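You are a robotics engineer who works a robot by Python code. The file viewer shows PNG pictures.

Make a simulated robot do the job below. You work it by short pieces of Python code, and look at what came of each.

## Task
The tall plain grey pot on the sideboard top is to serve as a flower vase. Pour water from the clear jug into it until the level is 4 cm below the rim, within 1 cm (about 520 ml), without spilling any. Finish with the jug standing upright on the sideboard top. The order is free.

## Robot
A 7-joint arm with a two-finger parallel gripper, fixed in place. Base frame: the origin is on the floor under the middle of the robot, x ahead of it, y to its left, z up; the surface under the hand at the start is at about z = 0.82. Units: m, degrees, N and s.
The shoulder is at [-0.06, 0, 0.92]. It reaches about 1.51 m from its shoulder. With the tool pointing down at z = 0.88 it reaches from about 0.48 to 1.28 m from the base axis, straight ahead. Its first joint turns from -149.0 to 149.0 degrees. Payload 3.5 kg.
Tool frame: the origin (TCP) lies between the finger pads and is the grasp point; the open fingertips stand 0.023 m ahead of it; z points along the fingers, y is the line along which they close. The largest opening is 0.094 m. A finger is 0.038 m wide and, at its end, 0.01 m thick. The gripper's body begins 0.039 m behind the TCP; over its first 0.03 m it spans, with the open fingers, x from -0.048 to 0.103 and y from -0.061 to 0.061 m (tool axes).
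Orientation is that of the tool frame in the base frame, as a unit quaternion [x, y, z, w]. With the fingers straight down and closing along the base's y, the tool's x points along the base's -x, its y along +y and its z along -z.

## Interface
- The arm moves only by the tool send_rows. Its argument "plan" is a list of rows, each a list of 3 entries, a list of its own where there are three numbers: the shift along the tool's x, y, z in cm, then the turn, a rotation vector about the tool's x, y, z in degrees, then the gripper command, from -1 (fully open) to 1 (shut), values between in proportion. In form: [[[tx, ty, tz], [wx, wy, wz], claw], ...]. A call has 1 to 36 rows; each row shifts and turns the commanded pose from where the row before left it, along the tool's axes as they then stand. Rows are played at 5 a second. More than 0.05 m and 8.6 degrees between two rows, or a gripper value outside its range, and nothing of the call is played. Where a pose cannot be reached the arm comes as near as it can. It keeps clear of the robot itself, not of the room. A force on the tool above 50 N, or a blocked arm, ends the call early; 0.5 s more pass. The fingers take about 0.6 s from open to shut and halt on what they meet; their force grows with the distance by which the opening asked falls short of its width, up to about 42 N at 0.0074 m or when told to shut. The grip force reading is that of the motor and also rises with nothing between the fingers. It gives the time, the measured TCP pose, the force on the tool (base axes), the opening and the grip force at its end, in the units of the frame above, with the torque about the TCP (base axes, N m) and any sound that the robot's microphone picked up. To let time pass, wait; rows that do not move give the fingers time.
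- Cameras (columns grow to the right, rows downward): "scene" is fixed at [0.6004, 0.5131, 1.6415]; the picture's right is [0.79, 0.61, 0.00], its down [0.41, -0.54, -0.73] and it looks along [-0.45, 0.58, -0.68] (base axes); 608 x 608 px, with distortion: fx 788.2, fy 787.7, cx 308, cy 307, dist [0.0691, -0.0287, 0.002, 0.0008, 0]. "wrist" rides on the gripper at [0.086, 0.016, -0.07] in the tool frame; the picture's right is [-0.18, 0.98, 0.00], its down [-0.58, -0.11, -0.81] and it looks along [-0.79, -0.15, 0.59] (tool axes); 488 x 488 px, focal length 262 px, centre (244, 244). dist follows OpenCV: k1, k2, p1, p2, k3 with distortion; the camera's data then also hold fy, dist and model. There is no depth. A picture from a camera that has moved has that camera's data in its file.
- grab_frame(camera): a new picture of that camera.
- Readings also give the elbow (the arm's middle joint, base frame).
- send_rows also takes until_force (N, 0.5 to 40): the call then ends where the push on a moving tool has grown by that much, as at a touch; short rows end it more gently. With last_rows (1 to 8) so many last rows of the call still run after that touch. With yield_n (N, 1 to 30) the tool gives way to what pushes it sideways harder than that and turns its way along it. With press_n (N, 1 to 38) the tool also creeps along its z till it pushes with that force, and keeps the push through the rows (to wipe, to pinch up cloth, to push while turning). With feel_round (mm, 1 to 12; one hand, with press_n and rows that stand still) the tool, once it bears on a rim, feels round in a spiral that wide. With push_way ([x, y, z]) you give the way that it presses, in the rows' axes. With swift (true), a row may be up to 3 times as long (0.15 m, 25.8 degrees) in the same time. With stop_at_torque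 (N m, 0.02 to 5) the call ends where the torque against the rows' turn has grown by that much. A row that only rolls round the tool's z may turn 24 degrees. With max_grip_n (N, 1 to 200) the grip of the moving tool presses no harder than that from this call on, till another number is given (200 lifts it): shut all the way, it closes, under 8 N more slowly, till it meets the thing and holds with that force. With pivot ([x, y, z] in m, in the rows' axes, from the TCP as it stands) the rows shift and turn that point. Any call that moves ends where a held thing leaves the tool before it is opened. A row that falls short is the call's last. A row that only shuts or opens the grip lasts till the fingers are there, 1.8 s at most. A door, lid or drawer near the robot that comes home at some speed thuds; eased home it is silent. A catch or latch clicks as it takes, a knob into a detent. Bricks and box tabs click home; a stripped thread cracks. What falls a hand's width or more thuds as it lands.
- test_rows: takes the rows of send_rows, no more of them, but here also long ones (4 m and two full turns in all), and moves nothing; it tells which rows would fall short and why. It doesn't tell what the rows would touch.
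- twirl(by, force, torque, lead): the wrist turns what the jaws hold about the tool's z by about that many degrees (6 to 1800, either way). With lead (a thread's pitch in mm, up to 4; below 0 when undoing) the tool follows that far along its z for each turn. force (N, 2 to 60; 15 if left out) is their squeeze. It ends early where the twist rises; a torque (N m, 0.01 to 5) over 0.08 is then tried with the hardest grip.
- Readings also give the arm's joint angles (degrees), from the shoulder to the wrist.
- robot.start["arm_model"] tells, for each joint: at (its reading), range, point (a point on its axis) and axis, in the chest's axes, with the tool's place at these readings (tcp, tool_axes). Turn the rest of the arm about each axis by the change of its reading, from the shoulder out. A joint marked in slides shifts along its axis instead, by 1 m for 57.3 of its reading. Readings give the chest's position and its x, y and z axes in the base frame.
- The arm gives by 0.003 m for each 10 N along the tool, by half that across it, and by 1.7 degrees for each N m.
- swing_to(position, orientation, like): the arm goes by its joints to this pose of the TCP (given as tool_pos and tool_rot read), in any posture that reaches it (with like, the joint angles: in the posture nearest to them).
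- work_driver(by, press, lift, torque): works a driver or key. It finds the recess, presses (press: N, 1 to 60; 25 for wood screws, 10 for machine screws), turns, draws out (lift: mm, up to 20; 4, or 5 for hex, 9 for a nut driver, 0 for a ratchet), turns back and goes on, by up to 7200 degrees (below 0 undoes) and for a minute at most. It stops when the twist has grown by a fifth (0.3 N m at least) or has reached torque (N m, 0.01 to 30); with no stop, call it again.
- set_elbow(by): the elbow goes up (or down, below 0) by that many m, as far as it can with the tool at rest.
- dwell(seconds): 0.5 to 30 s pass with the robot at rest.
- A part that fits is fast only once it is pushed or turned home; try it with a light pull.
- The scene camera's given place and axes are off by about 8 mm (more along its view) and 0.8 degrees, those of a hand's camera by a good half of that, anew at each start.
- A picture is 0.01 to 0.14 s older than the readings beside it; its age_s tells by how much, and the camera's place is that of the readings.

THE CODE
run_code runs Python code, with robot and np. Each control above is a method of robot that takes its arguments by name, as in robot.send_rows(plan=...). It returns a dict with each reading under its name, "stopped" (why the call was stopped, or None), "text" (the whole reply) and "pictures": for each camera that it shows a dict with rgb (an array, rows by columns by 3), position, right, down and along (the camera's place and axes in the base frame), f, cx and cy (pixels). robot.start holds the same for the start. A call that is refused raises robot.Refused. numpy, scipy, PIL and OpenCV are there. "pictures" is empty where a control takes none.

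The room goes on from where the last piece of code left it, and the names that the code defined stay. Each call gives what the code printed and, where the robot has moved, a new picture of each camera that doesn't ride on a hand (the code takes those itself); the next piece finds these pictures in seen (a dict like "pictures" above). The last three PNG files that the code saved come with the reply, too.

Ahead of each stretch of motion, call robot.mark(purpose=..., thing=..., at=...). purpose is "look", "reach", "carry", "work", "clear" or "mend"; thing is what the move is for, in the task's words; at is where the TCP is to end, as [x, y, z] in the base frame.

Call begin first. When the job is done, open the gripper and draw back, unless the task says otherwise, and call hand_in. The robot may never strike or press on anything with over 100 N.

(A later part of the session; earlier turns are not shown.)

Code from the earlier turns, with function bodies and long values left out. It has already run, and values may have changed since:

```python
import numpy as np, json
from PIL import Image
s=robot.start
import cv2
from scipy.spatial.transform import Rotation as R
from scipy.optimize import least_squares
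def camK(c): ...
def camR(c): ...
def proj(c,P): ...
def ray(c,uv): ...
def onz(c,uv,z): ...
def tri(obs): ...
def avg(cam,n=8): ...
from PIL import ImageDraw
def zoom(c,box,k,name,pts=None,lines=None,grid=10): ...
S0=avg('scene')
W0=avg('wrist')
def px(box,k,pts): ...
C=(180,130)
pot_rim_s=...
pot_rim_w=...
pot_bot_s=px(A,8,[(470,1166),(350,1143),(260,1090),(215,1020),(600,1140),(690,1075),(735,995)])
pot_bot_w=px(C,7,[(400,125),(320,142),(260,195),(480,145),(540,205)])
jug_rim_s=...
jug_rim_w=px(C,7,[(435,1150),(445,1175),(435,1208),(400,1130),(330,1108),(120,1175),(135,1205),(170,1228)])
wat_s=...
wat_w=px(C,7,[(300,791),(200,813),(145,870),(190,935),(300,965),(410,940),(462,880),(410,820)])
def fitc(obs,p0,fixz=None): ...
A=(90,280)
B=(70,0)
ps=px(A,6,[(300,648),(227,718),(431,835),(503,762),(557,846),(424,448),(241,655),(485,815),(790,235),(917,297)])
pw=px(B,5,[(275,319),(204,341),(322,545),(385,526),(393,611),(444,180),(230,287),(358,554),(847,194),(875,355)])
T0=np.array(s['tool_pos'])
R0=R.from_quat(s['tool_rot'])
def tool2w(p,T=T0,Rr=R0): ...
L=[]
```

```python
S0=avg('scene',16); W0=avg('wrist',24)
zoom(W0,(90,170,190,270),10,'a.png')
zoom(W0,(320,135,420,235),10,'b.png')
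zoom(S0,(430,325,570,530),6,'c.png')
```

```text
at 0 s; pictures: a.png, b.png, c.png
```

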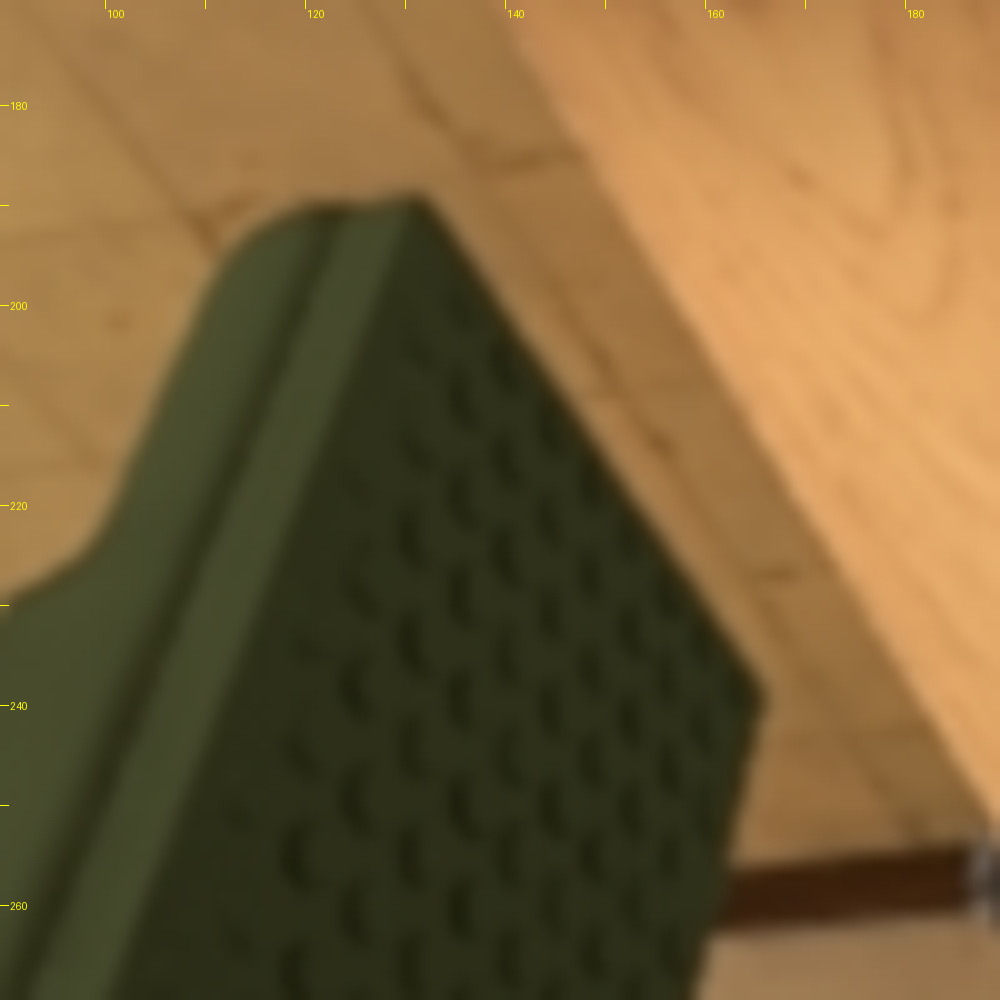

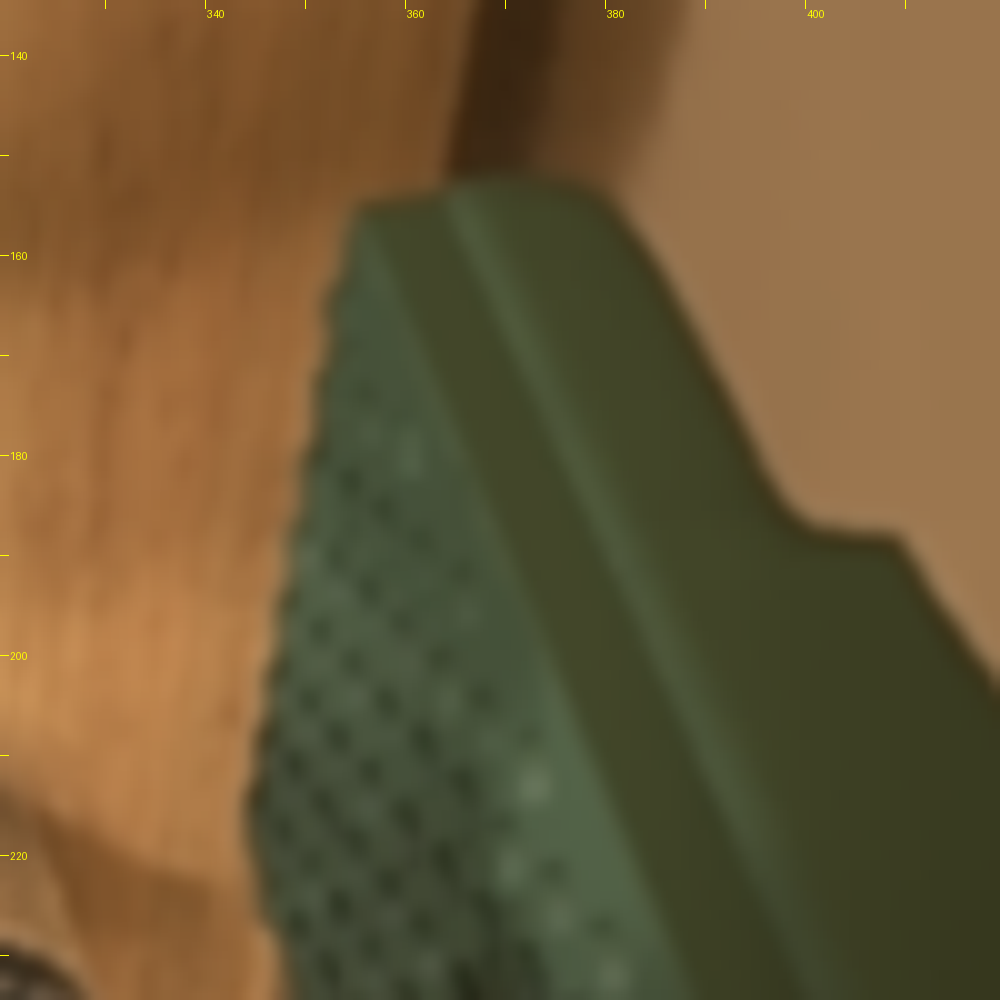

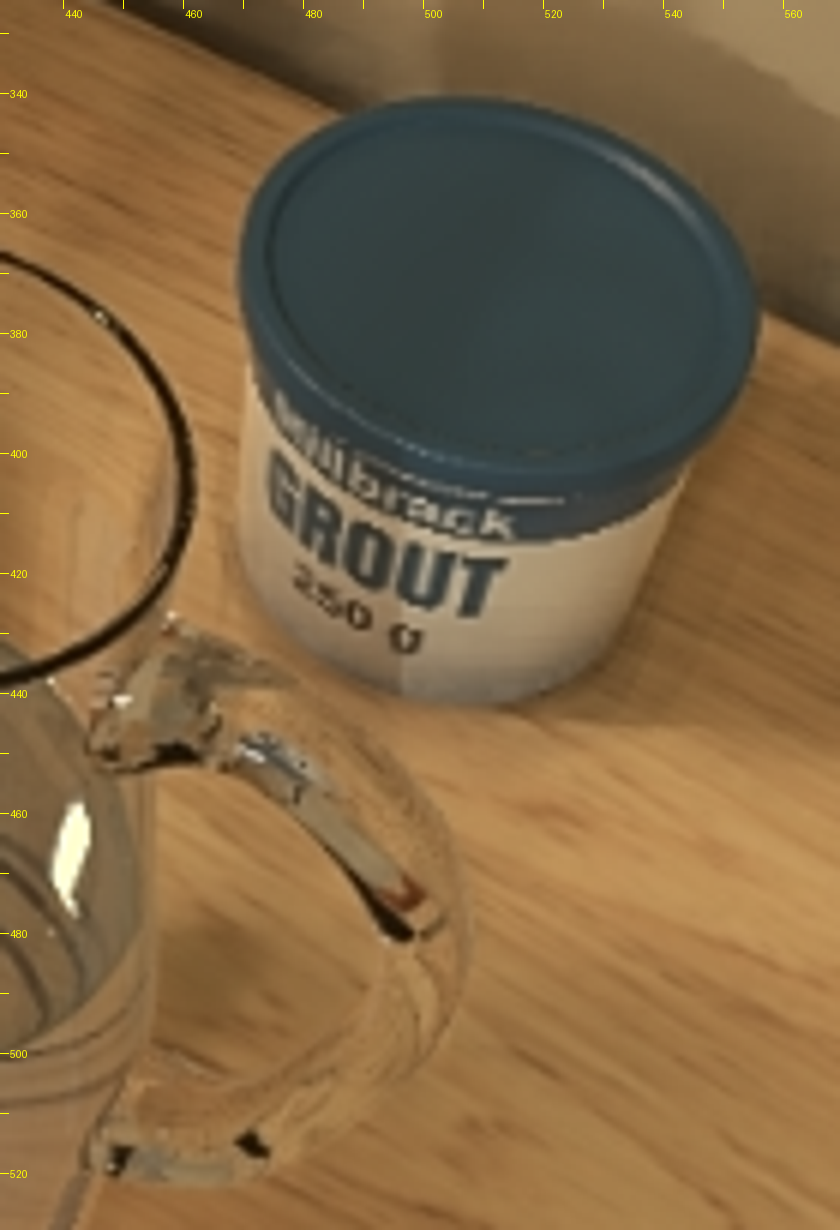

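```python
W0['T']=T0; W0['R']=R0
tub_s=px((430,325),6,[(460,96),(350,115),(270,175),(238,260),(560,108),(660,155),(730,225),(761,315),(740,395),(660,462),(540,482),(400,455),(290,385)])
tub_w=px(C,7,[(960,731),(850,748),(785,795),(766,845),(800,900),(900,926),(1010,905),(1070,855),(1080,810),(1040,755)])
def adjS(c,p):
    c=dict(c); Rr=R.from_rotvec(p[3:6]); c['position']=c['position']+p[:3]
    for k in ('right','down','along'): c[k]=Rr.apply(c[k])
    return c
def adjW(c,p):
    c=dict(c); Rt=c['R']; Rr=R.from_rotvec(Rt.apply(p[3:6])); c['position']=c['position']+Rt.apply(p[:3])
    for k in ('right','down','along'): c[k]=Rr.apply(c[k])
    return c
fw_uv=np.array([[131.7,188.2],[166.6,238.8],[355.2,154.3],[343.8,215]]); fw_P=np.array([[.019,-.047,.023],[-.019,-.047,.023],[.019,.047,.023],[-.019,.047,.023]])
fs_uv=px((110,0),7,[(653,578),(815,637),(432,868),(392,894),(228,828),(850,616)])
fs_P=np.array([[.019,.047,.023],[-.019,.047,.023],[-.019,-.047,.023],[-.019,-.057,.023],[.019,-.057,.023],[-.019,.057,.023]])
def cres(c,uv,x,y,z,r):
    P=onz(c,uv,z); d=np.hypot(P[:,0]-x,P[:,1]-y)-r
    # distance in px
    u=(P[:,:2]-[x,y]); u/=np.linalg.norm(u,axis=1)[:,None]
    t=np.c_[-u[:,1],u[:,0],np.zeros(len(u))]
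    Q=np.c_[np.array([x,y])+u*r,np.full(len(u),z)]
    a=proj(c,Q); b=proj(c,Q+t*1e-3)-a; b/=np.linalg.norm(b,axis=1)[:,None]
    e=uv-a
    return e[:,0]*b[:,1]-e[:,1]*b[:,0]
def res(p):
    S=adjS(S0,p[:6]); W=adjW(W0,p[6:12]); o=[]
    o+=list(p[:3]/.007)+list(p[3:6]/np.radians(.55))+list(p[6:9]/.003)+list(p[9:12]/np.radians(.3))
    zs,zt=p[12:14]; o.append((zt-.82)/.003)
    ft=p[14:17]; o+=[ft[0]/.001,ft[1]/.0004,ft[2]/.0007]
    def FP(P): return P+np.c_[np.sign(P[:,0])*ft[0],np.sign(P[:,1])*ft[1],np.full(len(P),ft[2])]
    o+=list((proj(W,tool2w(FP(fw_P)))-fw_uv).ravel()/1.0)
    o+=list((proj(S,tool2w(FP(fs_P)))-fs_uv).ravel()/1.0)
    o+=list((proj(W,onz(S,ps,zs))-pw).ravel()/.5)
    px_,py_,pz,pr,pb=p[17:22]
    o+=list(cres(S,pot_rim_s,px_,py_,pz,pr)/.8)+list(cres(W,pot_rim_w,px_,py_,pz,pr)/.8)
    o+=list(cres(S,pot_bot_s,px_,py_,zt+.002,pb)/1)+list(cres(W,pot_bot_w,px_,py_,zt+.002,pb)/1)
    jx,jy,jz,jr,wz,wr=p[22:28]
    o+=list(cres(S,jug_rim_s,jx,jy,jz,jr)/.5)+list(cres(W,jug_rim_w[:4],jx,jy,jz,jr)/.6)
    o+=list(cres(S,wat_s,jx,jy,wz,wr)/1.5)+list(cres(W,wat_w,jx,jy,wz,wr)/1)
    o+=list(cres(S,tub_s,*p[28:32])/1)+list(cres(W,tub_w,*p[28:32])/1)
    return np.array(o)
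p0=np.r_[np.zeros(12),.84,.82,0,0,0,.2,1.05,.96,.05,.045,.36,.99,1.03,.05,.93,.053,.38,1.2,.89,.05]
o=least_squares(res,p0,x_scale=.01); p=o.x
sd=np.sqrt(np.diag(np.linalg.inv(o.jac.T@o.jac)))
np.set_printoptions(suppress=True,precision=4,linewidth=150)
print('rms',np.std(o.fun)); print('scene',p[:3],np.degrees(p[3:6])); print('wrist',p[6:9],np.degrees(p[9:12])); print(p[12:17]); print('pot',p[17:22],sd[17:22]); print('jug',p[22:28],sd[22:28]); print('tub',p[28:32])
pS,pW=p[:6].copy(),p[6:12].copy(); S=adjS(S0,pS); W=adjW(W0,pW)
jx,jy,jz,jr,wz,wr=p[22:28]
rim_all=px((335,345),6,[(440,112),(360,122),(280,140),(200,151),(160,168),(138,195),(133,220),(142,260),(165,330),(185,395),(230,463),(290,513)])
P=onz(S,rim_all,jz); print(np.c_[np.degrees(np.arctan2(P[:,1]-jy,P[:,0]-jx))%360,np.hypot(P[:,0]-jx,P[:,1]-jy)])
rw=px(C,7,[(400,1130),(330,1108),(270,1095),(215,1085),(185,1092),(150,1120),(122,1150),(120,1175),(135,1205),(170,1228)])
P=onz(W,rw,jz); print(np.c_[np.degrees(np.arctan2(P[:,1]-jy,P[:,0]-jx))%360,np.hypot(P[:,0]-jx,P[:,1]-jy)])
print('edges',onz(S,[(0,374),(330,607),(265,239),(607,399)],.82))
print('red, jar',onz(W,[(261.5,284),(301,266)],.82))
```

```text
rms 0.5469032247411802
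scene [-0.0001 -0.0046  0.0021] [-0.9563 -0.0315 -0.7025]
wrist [0.0004 0.0014 0.0025] [ 0.1025  0.3237 -0.0319]
[ 0.8415  0.8235 -0.0007  0.0003  0.0001]
pot [0.2131 1.0377 0.9685 0.0501 0.0435] [0.0016 0.0012 0.0015 0.0003 0.001 ]
jug [0.3757 0.9737 1.032  0.0487 0.9262 0.0521] [0.0023 0.0018 0.0016 0.0003 0.002  0.0005]
tub [0.407  1.1774 0.9111 0.0527]
[[125.8877   0.0493]
 [142.5393   0.049 ]
 [159.305    0.051 ]
 [172.3367   0.058 ]
 [179.6247   0.0609]
 [186.5563   0.0609]
 [191.8182   0.0593]
 [199.7829   0.055 ]
 [215.8364   0.0496]
 [232.2156   0.0488]
 [250.5216   0.0487]
 [266.4937   0.0487]]
[[122.924    0.0486]
 [150.1993   0.0495]
 [168.9969   0.0543]
 [182.507    0.0616]
 [191.3256   0.0603]
 [210.4622   0.0521]
 [234.9299   0.0491]
 [254.9144   0.0478]
 [279.9456   0.0493]
 [301.748    0.0509]]
edges [[-0.1878  0.8386  0.82  ]
 [ 0.3753  0.8369  0.82  ]
 [-0.079   1.2877  0.82  ]
 [ 0.5047  1.2901  0.82  ]]
red, jar [[0.7288 1.0218 0.82  ]
 [0.6302 1.1624 0.82  ]]
at 0 s; pictures: none, as the robot has not moved
```

```python
def onplane(c,uv,p0,n):
    v=ray(c,uv); t=((np.array(p0)-c['position'])@n)/(v@n); return c['position']+v*t[:,None]
hc=px((430,325),6,[(140,705),(200,705),(270,725),(340,775),(400,850),(425,920),(415,990),(375,1055),(310,1110),(240,1140),(170,1143),(115,1140)])
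ho=px((430,325),6,[(185,625),(280,660),(360,720),(425,790),(462,860),(470,930),(458,1010),(415,1085),(340,1140),(270,1180),(190,1186)])
hi=px((430,325),6,[(120,772),(215,772),(290,810),(350,880),(380,950),(365,1005),(310,1055),(230,1090),(160,1092)])
for az in (0,3,6):
    u=np.array([np.cos(np.radians(az)),np.sin(np.radians(az)),0]); n=np.array([-u[1],u[0],0])
    P=onplane(S,hc,[jx,jy,0],n); print(az,np.c_[(P-[jx,jy,0])@u,P[:,2]].T)
am=s['arm_model']; CH=np.array(s['chest position']); CA=np.array(s['chest axes'])
def fk(q,full=False):
    P=np.array(am['tcp']); A=np.array(am['tool_axes']).T; Wp=np.array(am['point'][5])
    for i in range(6,-1,-1):
        d=np.radians(q[i]-am['at'][i]); ax=np.array(am['axis'][i]); ax=ax/np.linalg.norm(ax); pt=np.array(am['point'][i])
        if am['slides'][i]: P=P+ax*d; Wp=Wp+ax*d
        else:
            Rr=R.from_rotvec(ax*d); P=pt+Rr.apply(P-pt); A=Rr.as_matrix()@A
            if i<5: Wp=pt+Rr.apply(Wp-pt)
    if full: return CH+CA.T@P, R.from_matrix(CA.T@A), CH+CA.T@Wp
    return CH+CA.T@P, R.from_matrix(CA.T@A)
def ik(P,Rr,q0):
    def f(v):
        q=[v[0],v[1],v[2],v[2],v[3],v[4],v[5]]; a,b=fk(q)
        return np.r_[(a-P)*100,(b*Rr.inv()).as_rotvec()*20]
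    v=least_squares(f,[q0[0],q0[1],q0[2],q0[4],q0[5],q0[6]]).x
    return np.array([v[0],v[1],v[2],v[2],v[3],v[4],v[5]])
q0=np.array(s['joint angles']); print(fk(q0)[0])
def gripR(az,a):
    az=np.radians(az);a=np.radians(a); u=np.array([np.cos(az),np.sin(az),0]); k=np.array([0,0,1.])
    z=-np.sin(a)*u-np.cos(a)*k; x=np.cos(a)*u-np.sin(a)*k
    return R.from_matrix(np.c_[x,np.cross(z,x),z])
for a in (0,10,20,25,30,35):
    print(a,ik(np.array([jx+.085,jy+.004,.965]),gripR(3,a),[-60,100,18,18,0,-100,-130]))
for t in range(0,100,10):
    print(t,ik(np.array([.3,1.03,1.1]),gripR(0,25-t),[-60,100,18,18,0,-100,-130]))
```

```text
0 [[0.0499 0.0599 0.0719 0.0848 0.097  0.1036 0.105  0.1014 0.093  0.0824 0.0703 0.0602]
 [1.0027 1.0107 1.0151 1.0122 1.0022 0.9886 0.9699 0.9474 0.9227 0.9029 0.8901 0.8814]]
3 [[0.049  0.0589 0.0708 0.0836 0.0957 0.1024 0.1037 0.1001 0.0918 0.0812 0.0691 0.0592]
 [0.9992 1.0065 1.0101 1.0063 0.9953 0.981  0.962  0.9395 0.9152 0.8961 0.8843 0.8763]]
6 [[0.0482 0.058  0.0699 0.0826 0.0948 0.1014 0.1028 0.0992 0.0909 0.0803 0.0683 0.0584]
 [0.9958 1.0025 1.0052 1.0005 0.9885 0.9736 0.9543 0.9319 0.9079 0.8895 0.8786 0.8714]]
[-0.0206  1.0953  1.1996]
0 [ -62.0205  101.0985   16.8589   16.8589   -0.0065 -101.1017 -120.9719]
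10 [ -60.7135  100.8191   17.2852   17.2852    8.7791 -106.0218 -120.2347]
20 [ -59.4812  100.2957   17.6876   17.6876   17.7438 -110.7201 -118.7115]
25 [ -58.9033   99.9498   17.8762   17.8762   22.3312 -112.9526 -117.649 ]
30 [ -58.3559   99.5521   18.0548   18.0548   27.0077 -115.089  -116.3823]
35 [ -57.8419   99.1062   18.2221   18.2221   31.7861 -117.1149 -114.9096]
0 [ -67.2749  106.7473   17.9463   17.9463   25.3968 -114.6775 -103.5827]
10 [ -68.6212  107.3833   17.7428   17.7428   15.0873 -112.2502 -106.2247]
20 [ -70.0592  107.7854   17.5033   17.5033    4.9777 -109.4291 -108.3425]
30 [ -71.5466  107.9364   17.2345   17.2345   -4.9476 -106.2962 -109.9009]
40 [ -73.037   107.8254   16.9439   16.9439  -14.7211 -102.9369 -110.881 ]
50 [ -74.4815  107.4493   16.6398   16.6398  -24.3875  -99.439  -111.2739]
60 [ -75.8309  106.8138   16.3313   16.3313  -33.9992  -95.8927 -111.077 ]
70 [ -77.038   105.9332   16.0277   16.0277  -43.613   -92.3919 -110.2914]
80 [ -78.0601  104.8311   15.7384   15.7384  -53.286   -89.0344 -108.9237]
90 [ -78.8604  103.5398   15.473    15.473   -63.0707  -85.9219 -106.989 ]
at 0 s; pictures: none, as the robot has not moved
```

```python
def t_on(uv,ax,val):
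    n=R0.apply(np.eye(3)[ax]); P=onplane(S,px((110,0),7,uv),T0+n*val,n); return R0.inv().apply(P-T0)
print('box outer face',t_on([(641,438),(775,368),(628,238),(755,170)],0,-.048))
print('rail -x face',t_on([(413,524),(402,400),(590,430)],0,-.022))
print('finger outer edge x=-.019',t_on([(385,585),(370,545),(343,620),(432,868),(392,894),(368,785),(838,350),(848,335),(842,275)],0,-.019))
# jug silhouette: distance of rays to the axis
def sil(c,uv,ax):
    v=ray(c,uv); o=c['position']; out=[]
    for d in v:
        t=((np.array(ax)-o[:2])@d[:2])/(d[:2]@d[:2]); P=o+t*d; out.append((np.hypot(*(P[:2]-ax)),P[2]))
    return np.array(out)
print('scene L',sil(S,px((335,345),6,[(168,410),(176,470),(165,520),(148,590),(130,650),(108,740),(91,830),(97,920),(104,1000),(118,1070),(150,1135)]),[jx,jy]).T)
print('scene R',sil(S,px((335,345),6,[(742,470),(728,680),(727,760),(725,850),(715,930),(660,1080),(630,1150)]),[jx,jy]).T)
print('wrist L',sil(W,px(C,7,[(160,680),(142,740),(133,800),(134,870),(138,930),(140,1000),(137,1060),(130,1110)]),[jx,jy]).T)
print('wrist R',sil(W,px(C,7,[(478,770),(473,830),(465,900),(455,970),(447,1050),(443,1110)]),[jx,jy]).T)
print('bottom',fitc([(S,px((335,345),6,[(170,1160),(230,1212),(320,1252),(410,1264),(500,1252),(560,1225)]))],[jx,jy,.8235,.05],.8235))
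c=dict(S); g=S0['rgb'].astype(float); g=np.clip((g-cv2.GaussianBlur(g,(0,0),8))*3+128,0,255).astype(np.uint8); c['rgb']=g
zoom(c,(335,345,525,570),6,'b.png')
```

```text
box outer face [[-0.048  -0.0183 -0.048 ]
 [-0.048   0.0129 -0.0473]
 [-0.048  -0.0164 -0.079 ]
 [-0.048   0.0125 -0.0791]]
rail -x face [[-0.022  -0.0437 -0.0365]
 [-0.022  -0.0423 -0.0561]
 [-0.022  -0.0035 -0.0359]]
finger outer edge x=-.019 [[-0.019  -0.0486 -0.0274]
 [-0.019  -0.0504 -0.0349]
 [-0.019  -0.0582 -0.0256]
 [-0.019  -0.0476  0.0226]
 [-0.019  -0.0569  0.023 ]
 [-0.019  -0.0584  0.0027]
 [-0.019   0.0589 -0.0243]
 [-0.019   0.0617 -0.0259]
 [-0.019   0.0614 -0.0364]]
scene L [[0.0481 0.0461 0.0475 0.0498 0.0524 0.0556 0.058  0.0561 0.054  0.0505 0.0433]
 [1.006  0.9896 0.9756 0.9554 0.9377 0.9101 0.8814 0.8511 0.8231 0.7976 0.7732]]
scene R [[0.0483 0.0526 0.0551 0.0578 0.0589 0.0544 0.0513]
 [1.0124 0.9559 0.9334 0.9072 0.882  0.8278 0.8004]]
wrist L [[0.054  0.0574 0.0578 0.0546 0.051  0.0477 0.0465 0.0468]
 [0.8478 0.8755 0.9011 0.9286 0.9508 0.9759 0.9966 1.0134]]
wrist R [[0.0585 0.0567 0.0539 0.0507 0.0482 0.0471]
 [0.8795 0.9048 0.9328 0.9593 0.988  1.0085]]
bottom (array([0.3744, 0.9774, 0.8235, 0.0556]), np.float64(0.08))
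at 0 s; pictures: b.png
```

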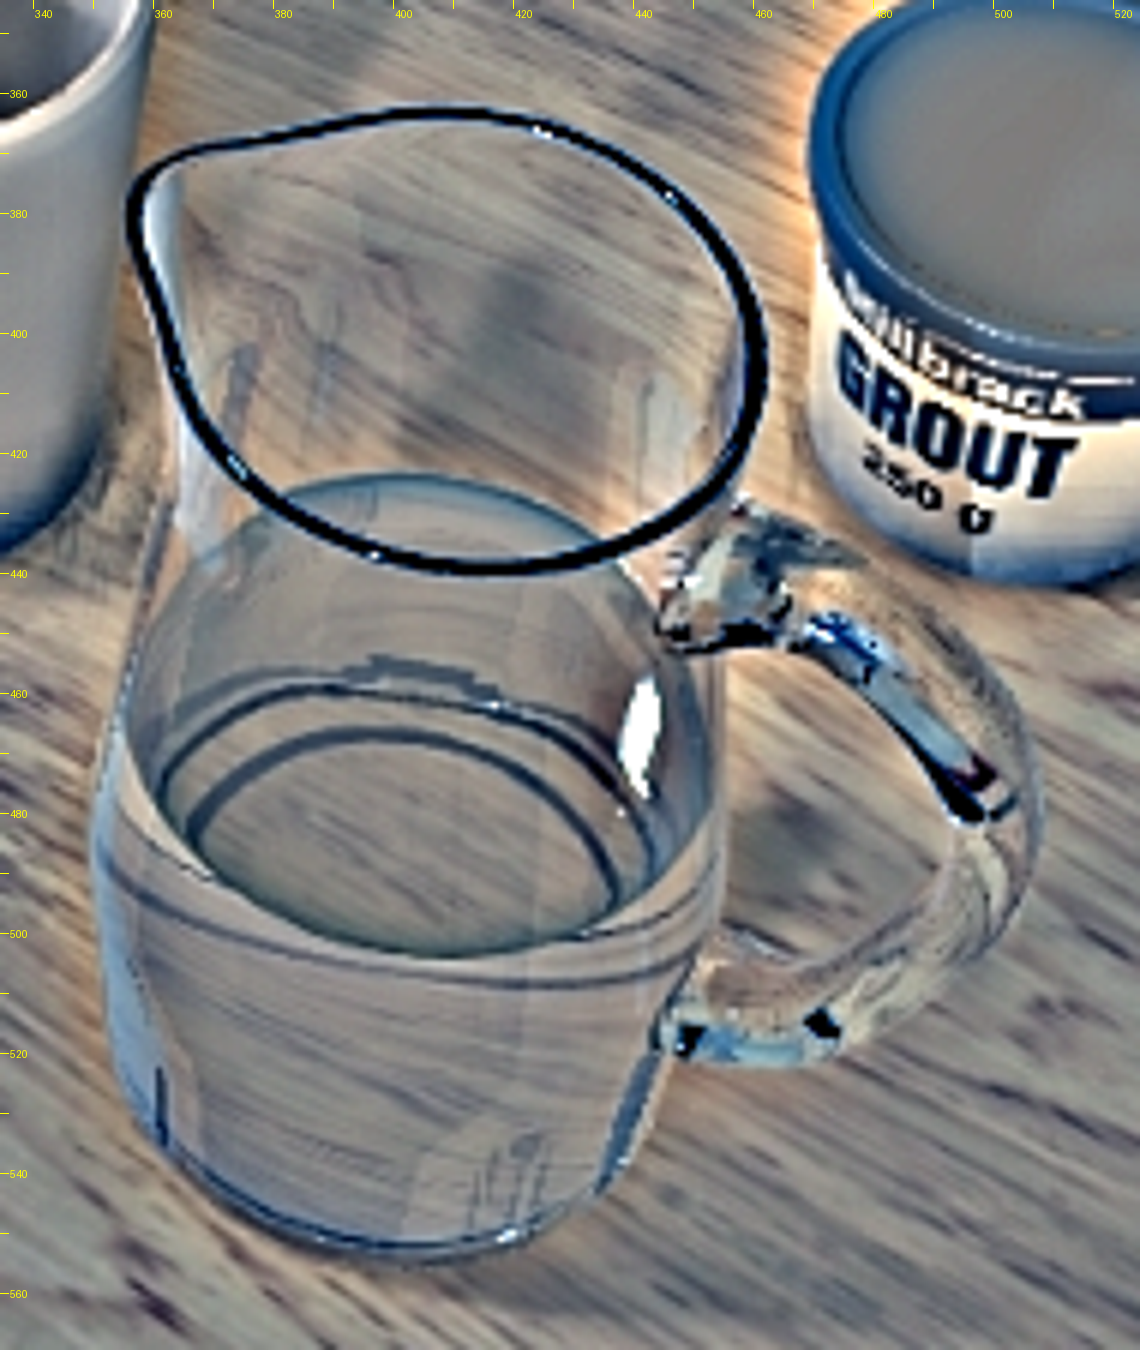

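```python
from scipy.spatial.transform import Slerp
def ease(n,ramp=.3):
    t=(np.arange(n)+.5)/n; v=np.minimum(1,np.minimum(t,1-t)/ramp); v=np.sin(v*np.pi/2)**1.5
    return np.cumsum(v)/v.sum()
cmd={'P':T0.copy(),'R':R0}
def mkrows(poses,claw,P=None,Rr=None):
    P=cmd['P'] if P is None else P; Rr=cmd['R'] if Rr is None else Rr; rows=[]
    claw=np.broadcast_to(claw,len(poses))
    for (p_,r_),g in zip(poses,claw):
        rows.append([list(map(float,Rr.inv().apply(p_-P)*100)),list(map(float,np.degrees((Rr.inv()*r_).as_rotvec()))),float(g)])
        P,Rr=p_,r_
    return rows
log=[]
def go(poses,claw,show=True,**kw):
    rows=mkrows(poses,claw); r=robot.send_rows(plan=rows,**kw); log.append(r)
    if r['stopped'] is None: cmd['P'],cmd['R']=np.array(poses[-1][0]),poses[-1][1]
    else: cmd['P'],cmd['R']=np.array(r['tool_pos']),R.from_quat(r['tool_rot'])
    if show:
        print(r['text']); print('err mm',(np.array(r['tool_pos'])-poses[-1][0])*1000,'deg',np.degrees((R.from_quat(r['tool_rot'])*poses[-1][1].inv()).as_rotvec()))
    return r
def wpic(r,n=12):
    c=avg('wrist',n); c['T']=np.array(r['tool_pos']); c['R']=R.from_quat(r['tool_rot']); return c
def bez(Ps,t):
    Ps=[np.array(p_,float) for p_ in Ps]
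    while len(Ps)>1: Ps=[a*(1-t)+b*t for a,b in zip(Ps[:-1],Ps[1:])]
    return Ps[0]
poses=[(bez([T0,[.2,1.02,1.2],[.40,.965,1.16]],t),gripR(180+122*t,0)) for t in ease(21,.25)]
rows=mkrows(poses,-1); print(max(np.linalg.norm(r[1]) for r in rows),max(np.linalg.norm(r[0]) for r in rows))
print(robot.test_rows(plan=rows)['text'])
robot.mark(purpose='reach',thing='clear jug',at=[.456,.978,.98])
r1=go(poses,-1)
W1=wpic(r1); S1=avg('scene',8); S1['T']=W1['T']; S1['R']=W1['R']
zoom(W1,(0,0,488,330),3,'a.png',grid=20)
```

```text
7.463736725827839 2.8211657824225544
would fall short: row 11, 12, 13, 14, 15, 16, 17, 18, 19, 20 (row 11: the arm would meet the robot's body; short by 0.024 m and 7.0 degrees; another posture of the arm reaches the last pose)
time_s: 3.3
tool_pos: [0.1841, 1.0262, 1.1922]
tool_rot: [-0.483, 0.876, 0.002, 0.0]
wrist_force: [0.0, -1.1, -0.3]
moment: [0.0, 0.04, 0.01]
width: 0.094
grasp_force: 0.1
joint angles: [-76.5, 112.9, 17.3, 17.3, 0.3, -112.7, 18.8]
elbow: [0.1654, 0.936, 1.3242]
out of reach, approached as far as the arm can: row 11 (row 11: the arm would meet the robot's body; short by 0.025 m and 7.0 degrees)
joints allow a turn about the tool's z of: [150.0, 0.0]
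chest position: [-0.0593, 0.0013, 0.919]
chest axes: [[1.0, -0.0001, 0.0006], [0.0001, 1.0, -0.0019], [-0.0006, 0.0019, 1.0]]
err mm [-215.9   61.2   32.2] deg [  0.1171   0.2113 -64.2579]
at 3 s; pictures: scene, a.png
```

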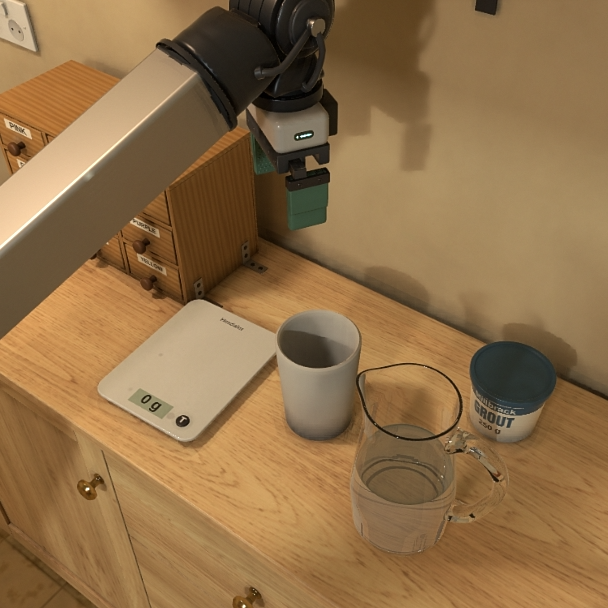

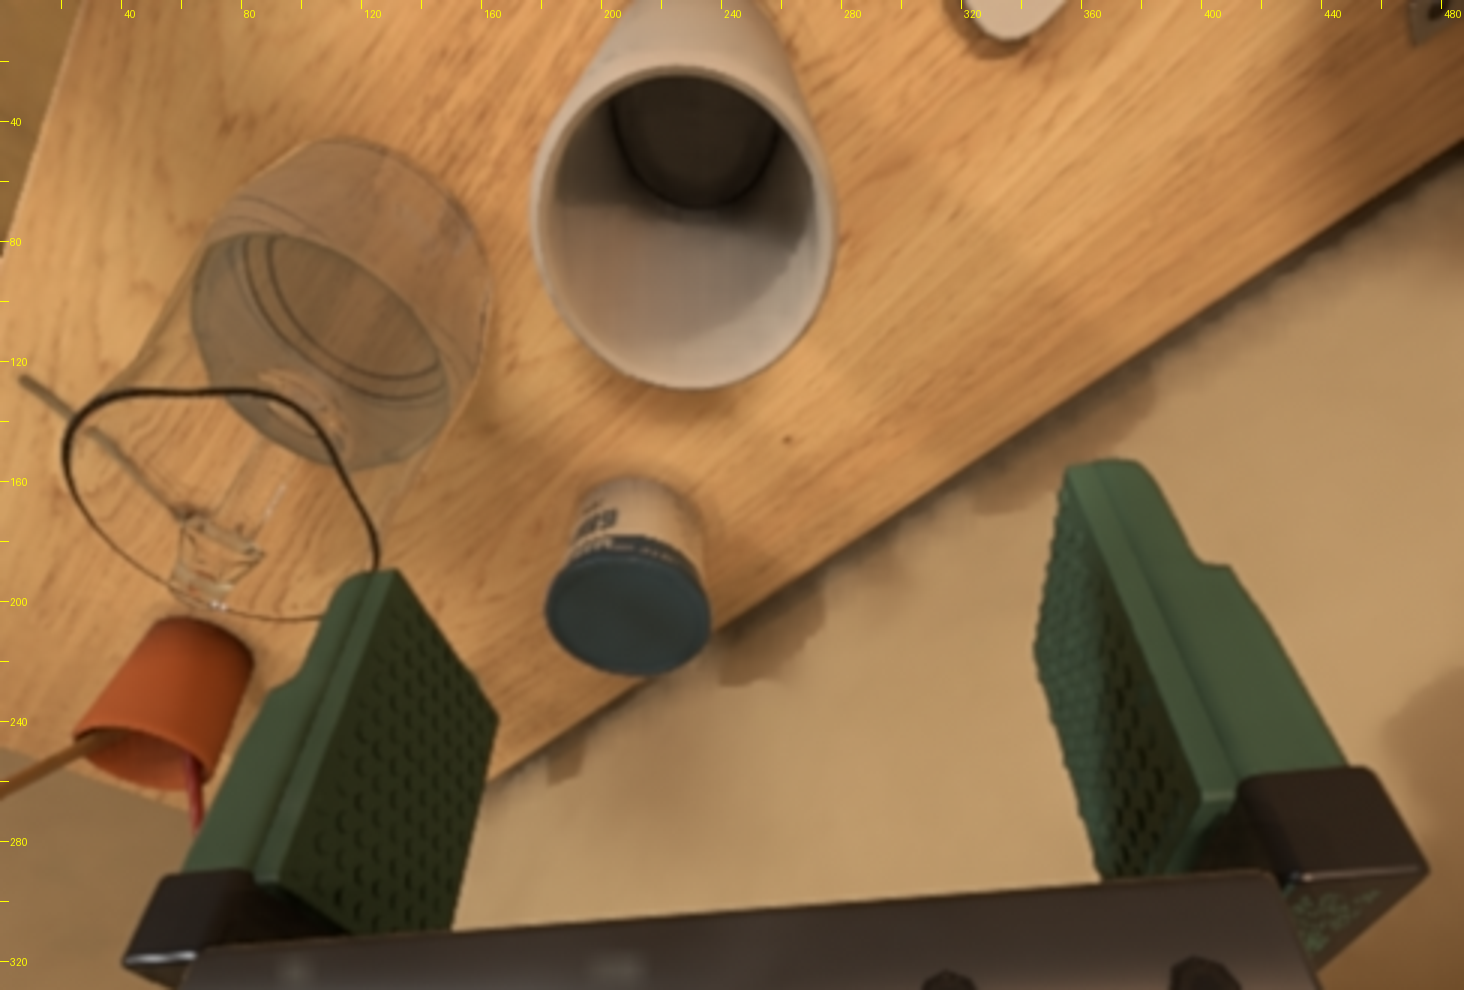

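```python
print(r1['stopped'], r1.keys())
cmd['P'],cmd['R']=np.array(r1['tool_pos']),R.from_quat(r1['tool_rot'])
T1,R1=cmd['P'].copy(),cmd['R']
yaw1=np.degrees(np.arctan2(*R1.apply([1,0,0])[[1,0]]))%360; print(yaw1)
def leanR(yaw,lean,az=72):
    ax=np.array([np.sin(np.radians(az)),-np.cos(np.radians(az)),0])
    return R.from_rotvec(ax*np.radians(lean))*gripR(yaw,0)
for lean in (5,10,15,20,25):
    poses=[]
    for t in ease(18,.25):
        l=lean*np.sin(np.pi*min(1,t*1.0)**.5)
        poses.append((bez([T1,[.3,1.0,1.16],[.42,.965,1.14]],t),leanR(yaw1+(315-yaw1)*t**1.3,l)))
    rows=mkrows(poses,-1); print(lean,round(max(np.linalg.norm(r[1]) for r in rows),1),robot.test_rows(plan=rows)['text'])
zoom(W1,(165,0,295,140),8,'a.png')
zoom(W1,(0,35,175,220),6,'b.png')
zoom(S1,(240,100,350,240),8,'c.png')
```

```text
None dict_keys(['stopped', 'text', 'time_s', 'tool_pos', 'tool_rot', 'wrist_force', 'moment', 'width', 'grasp_force', 'joint angles', 'elbow', 'out of reach, approached as far as the arm can', "joints allow a turn about the tool's z of", 'chest position', 'chest axes', 'pictures'])
237.74184212181882
5 6.8 every row is in reach
10 6.9 every row is in reach
15 7.0 every row is in reach
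20 7.2 every row is in reach
25 7.5 every row is in reach
at 3 s; pictures: scene, a.png, b.png, c.png
```

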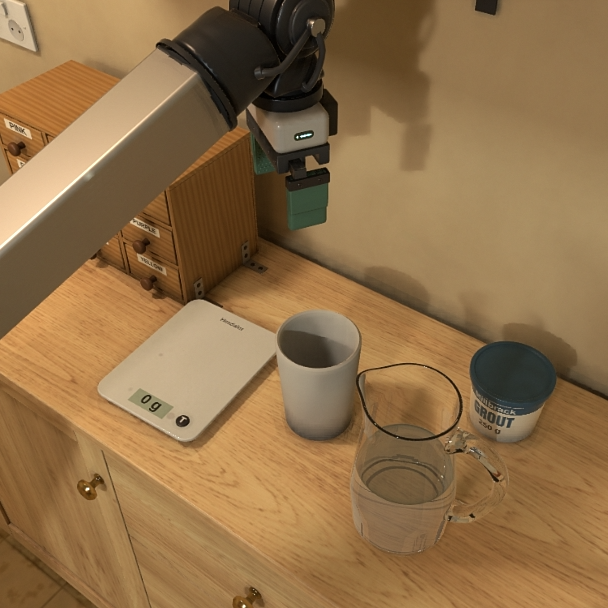

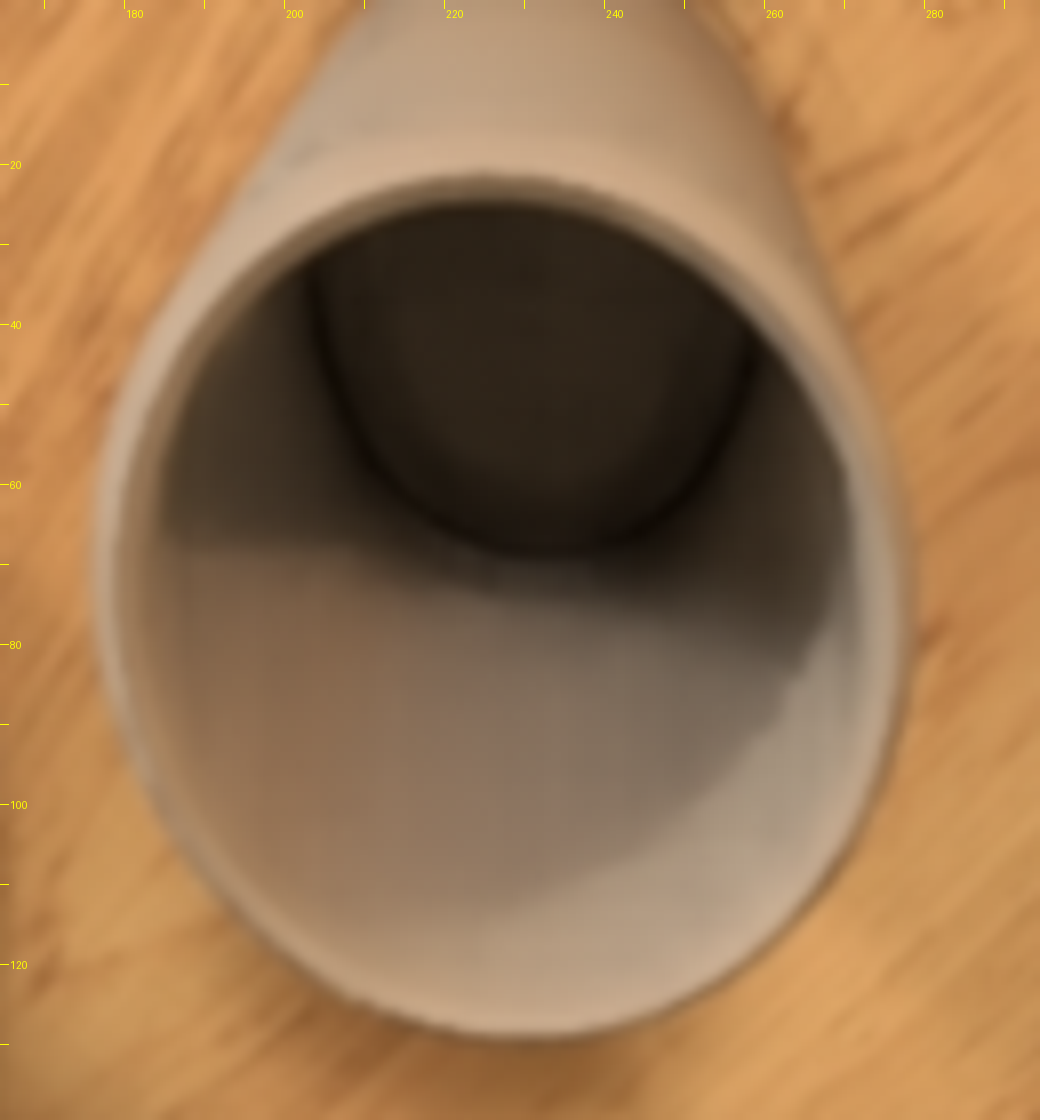

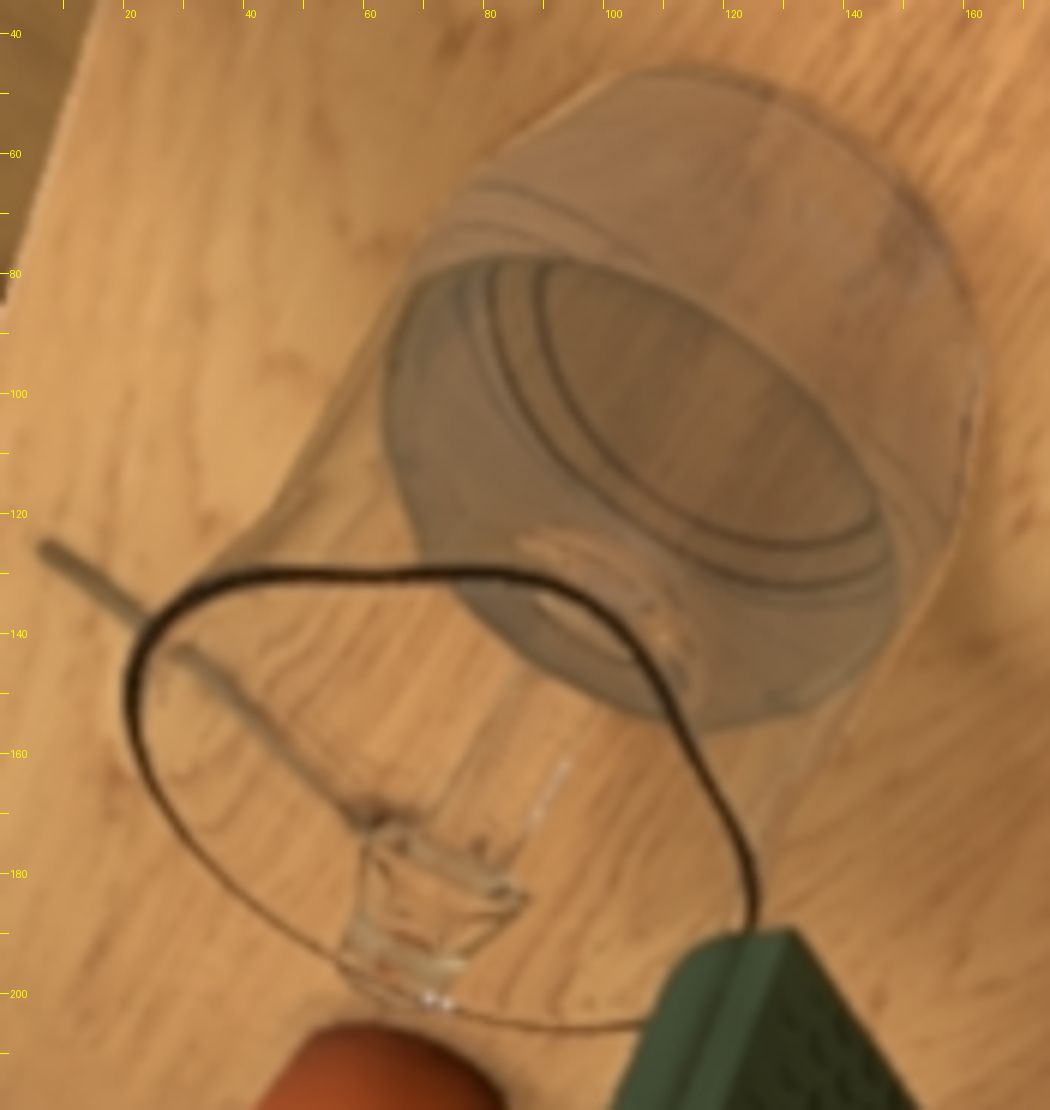

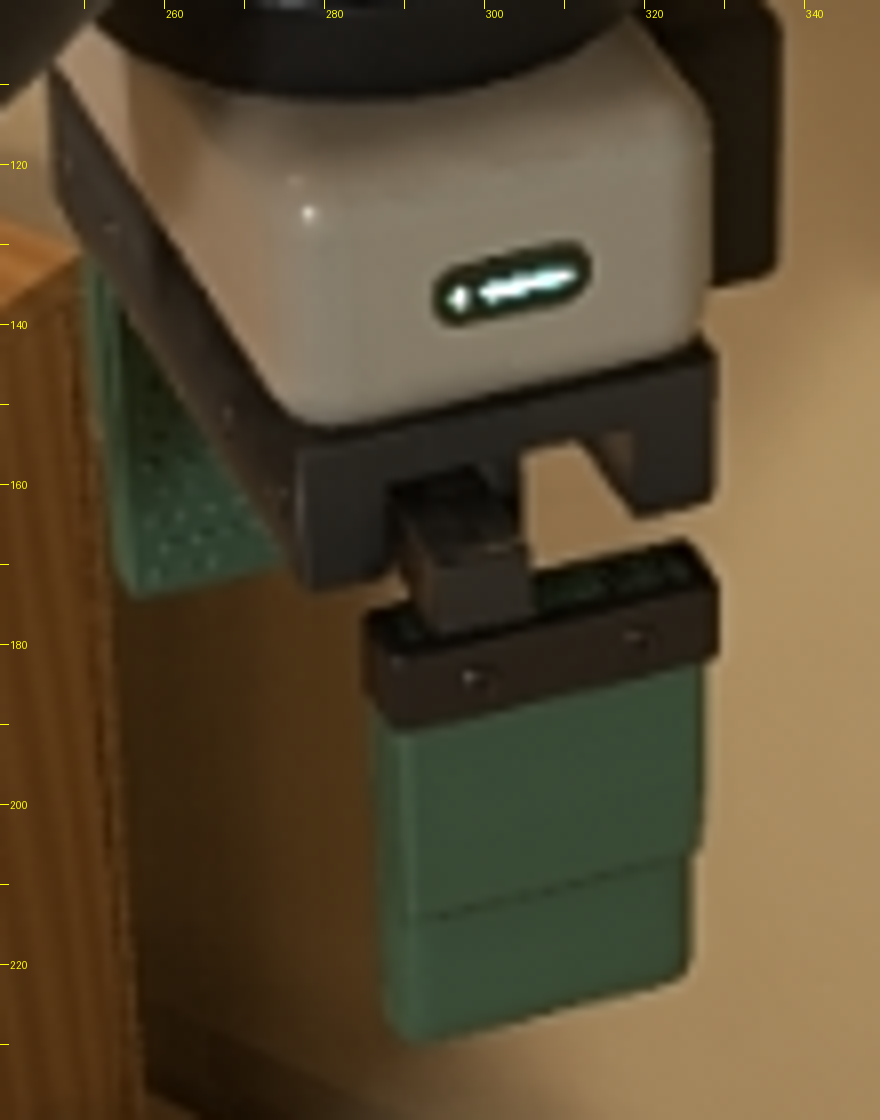

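```python
poses=[]
for t in ease(16,.25):
    l=7*np.sin(np.pi*t**.5)
    poses.append((bez([T1,[.3,.99,1.16],[.435,.96,1.13]],t),leanR(yaw1+(315-yaw1)*t**1.3,l)))
rows=mkrows(poses,-1); tr=robot.test_rows(plan=rows)['text']; print(round(max(np.linalg.norm(r[1]) for r in rows),1),tr)
assert 'every row' in tr
robot.mark(purpose='reach',thing='clear jug',at=[.456,.978,.98])
r2=go(poses,-1)
W2=wpic(r2); S2=avg('scene',8); S2['T']=W2['T']; S2['R']=W2['R']
zoom(W2,(0,0,488,330),3,'a.png',grid=20)
```

```text
7.5 every row is in reach
time_s: 6.8
tool_pos: [0.4359, 0.9615, 1.1311]
tool_rot: [0.925, -0.379, 0.001, 0.001]
wrist_force: [-0.5, 0.1, 0.2]
moment: [0.03, 0.0, -0.03]
width: 0.094
grasp_force: 0.0
joint angles: [-62.7, 109.6, 17.4, 17.4, 0.0, -109.5, -72.7]
elbow: [0.391, 0.8748, 1.2719]
joints allow a turn about the tool's z of: [30.0, -100.0]
chest position: [-0.0592, 0.0013, 0.919]
chest axes: [[1.0, 0.0, 0.0004], [0.0, 1.0, -0.0018], [-0.0004, 0.0018, 1.0]]
err mm [0.9 1.5 1.1] deg [-0.1498 -0.062   0.4393]
at 7 s; pictures: scene, a.png
```

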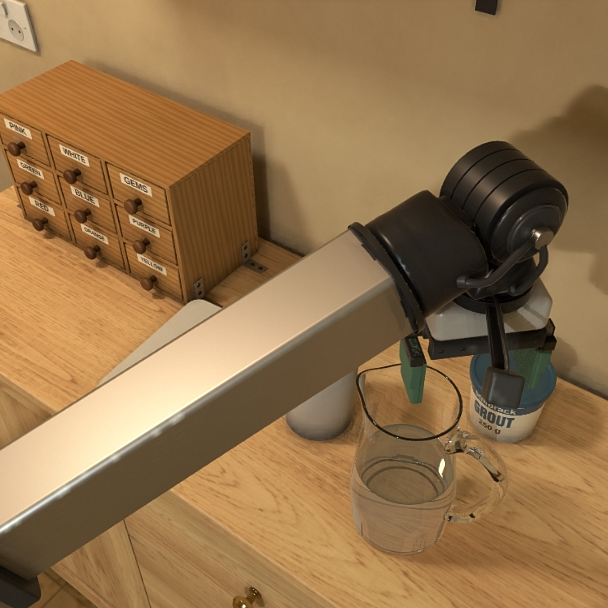

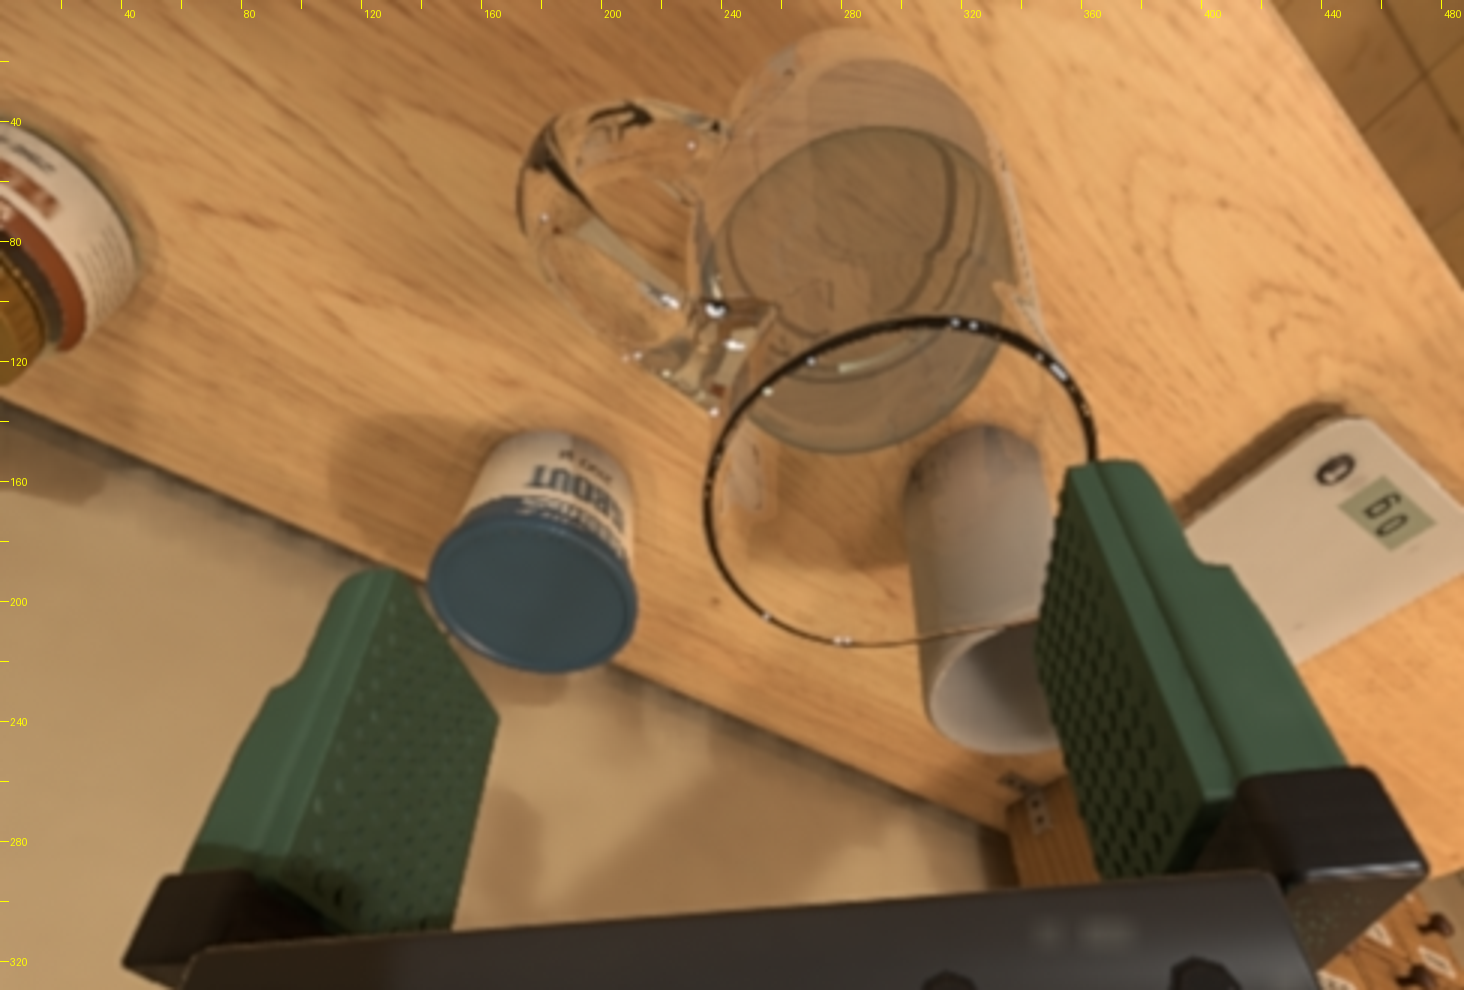

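```python
zoom(W2,(160,0,380,230),6,'a.png')
zoom(W2,(290,120,488,290),6,'b.png')
def ortho(c,z,box=(-.1,.84,.7,1.29),res=.001):
    xs=np.arange(box[0],box[2],res); ys=np.arange(box[3],box[1],-res); X,Y=np.meshgrid(xs,ys)
    P=np.c_[X.ravel(),Y.ravel(),np.full(X.size,z)]; uv=proj(c,P); uv[((P-c['position'])@c['along'])<0]=-100
    uv=uv.reshape(*X.shape,2).astype(np.float32)
    return cv2.remap(c['rgb'],uv[...,0],uv[...,1],cv2.INTER_CUBIC)
ims=[ortho(c,.8235) for c in (adjS(S0,pS),adjW(W0,pW),adjW(W1,pW),adjW(W2,pW))]
Image.fromarray(np.vstack([np.hstack(ims[:2]),np.hstack(ims[2:])])).save('c.png')
```

```text
at 7 s; pictures: a.png, b.png, c.png
```

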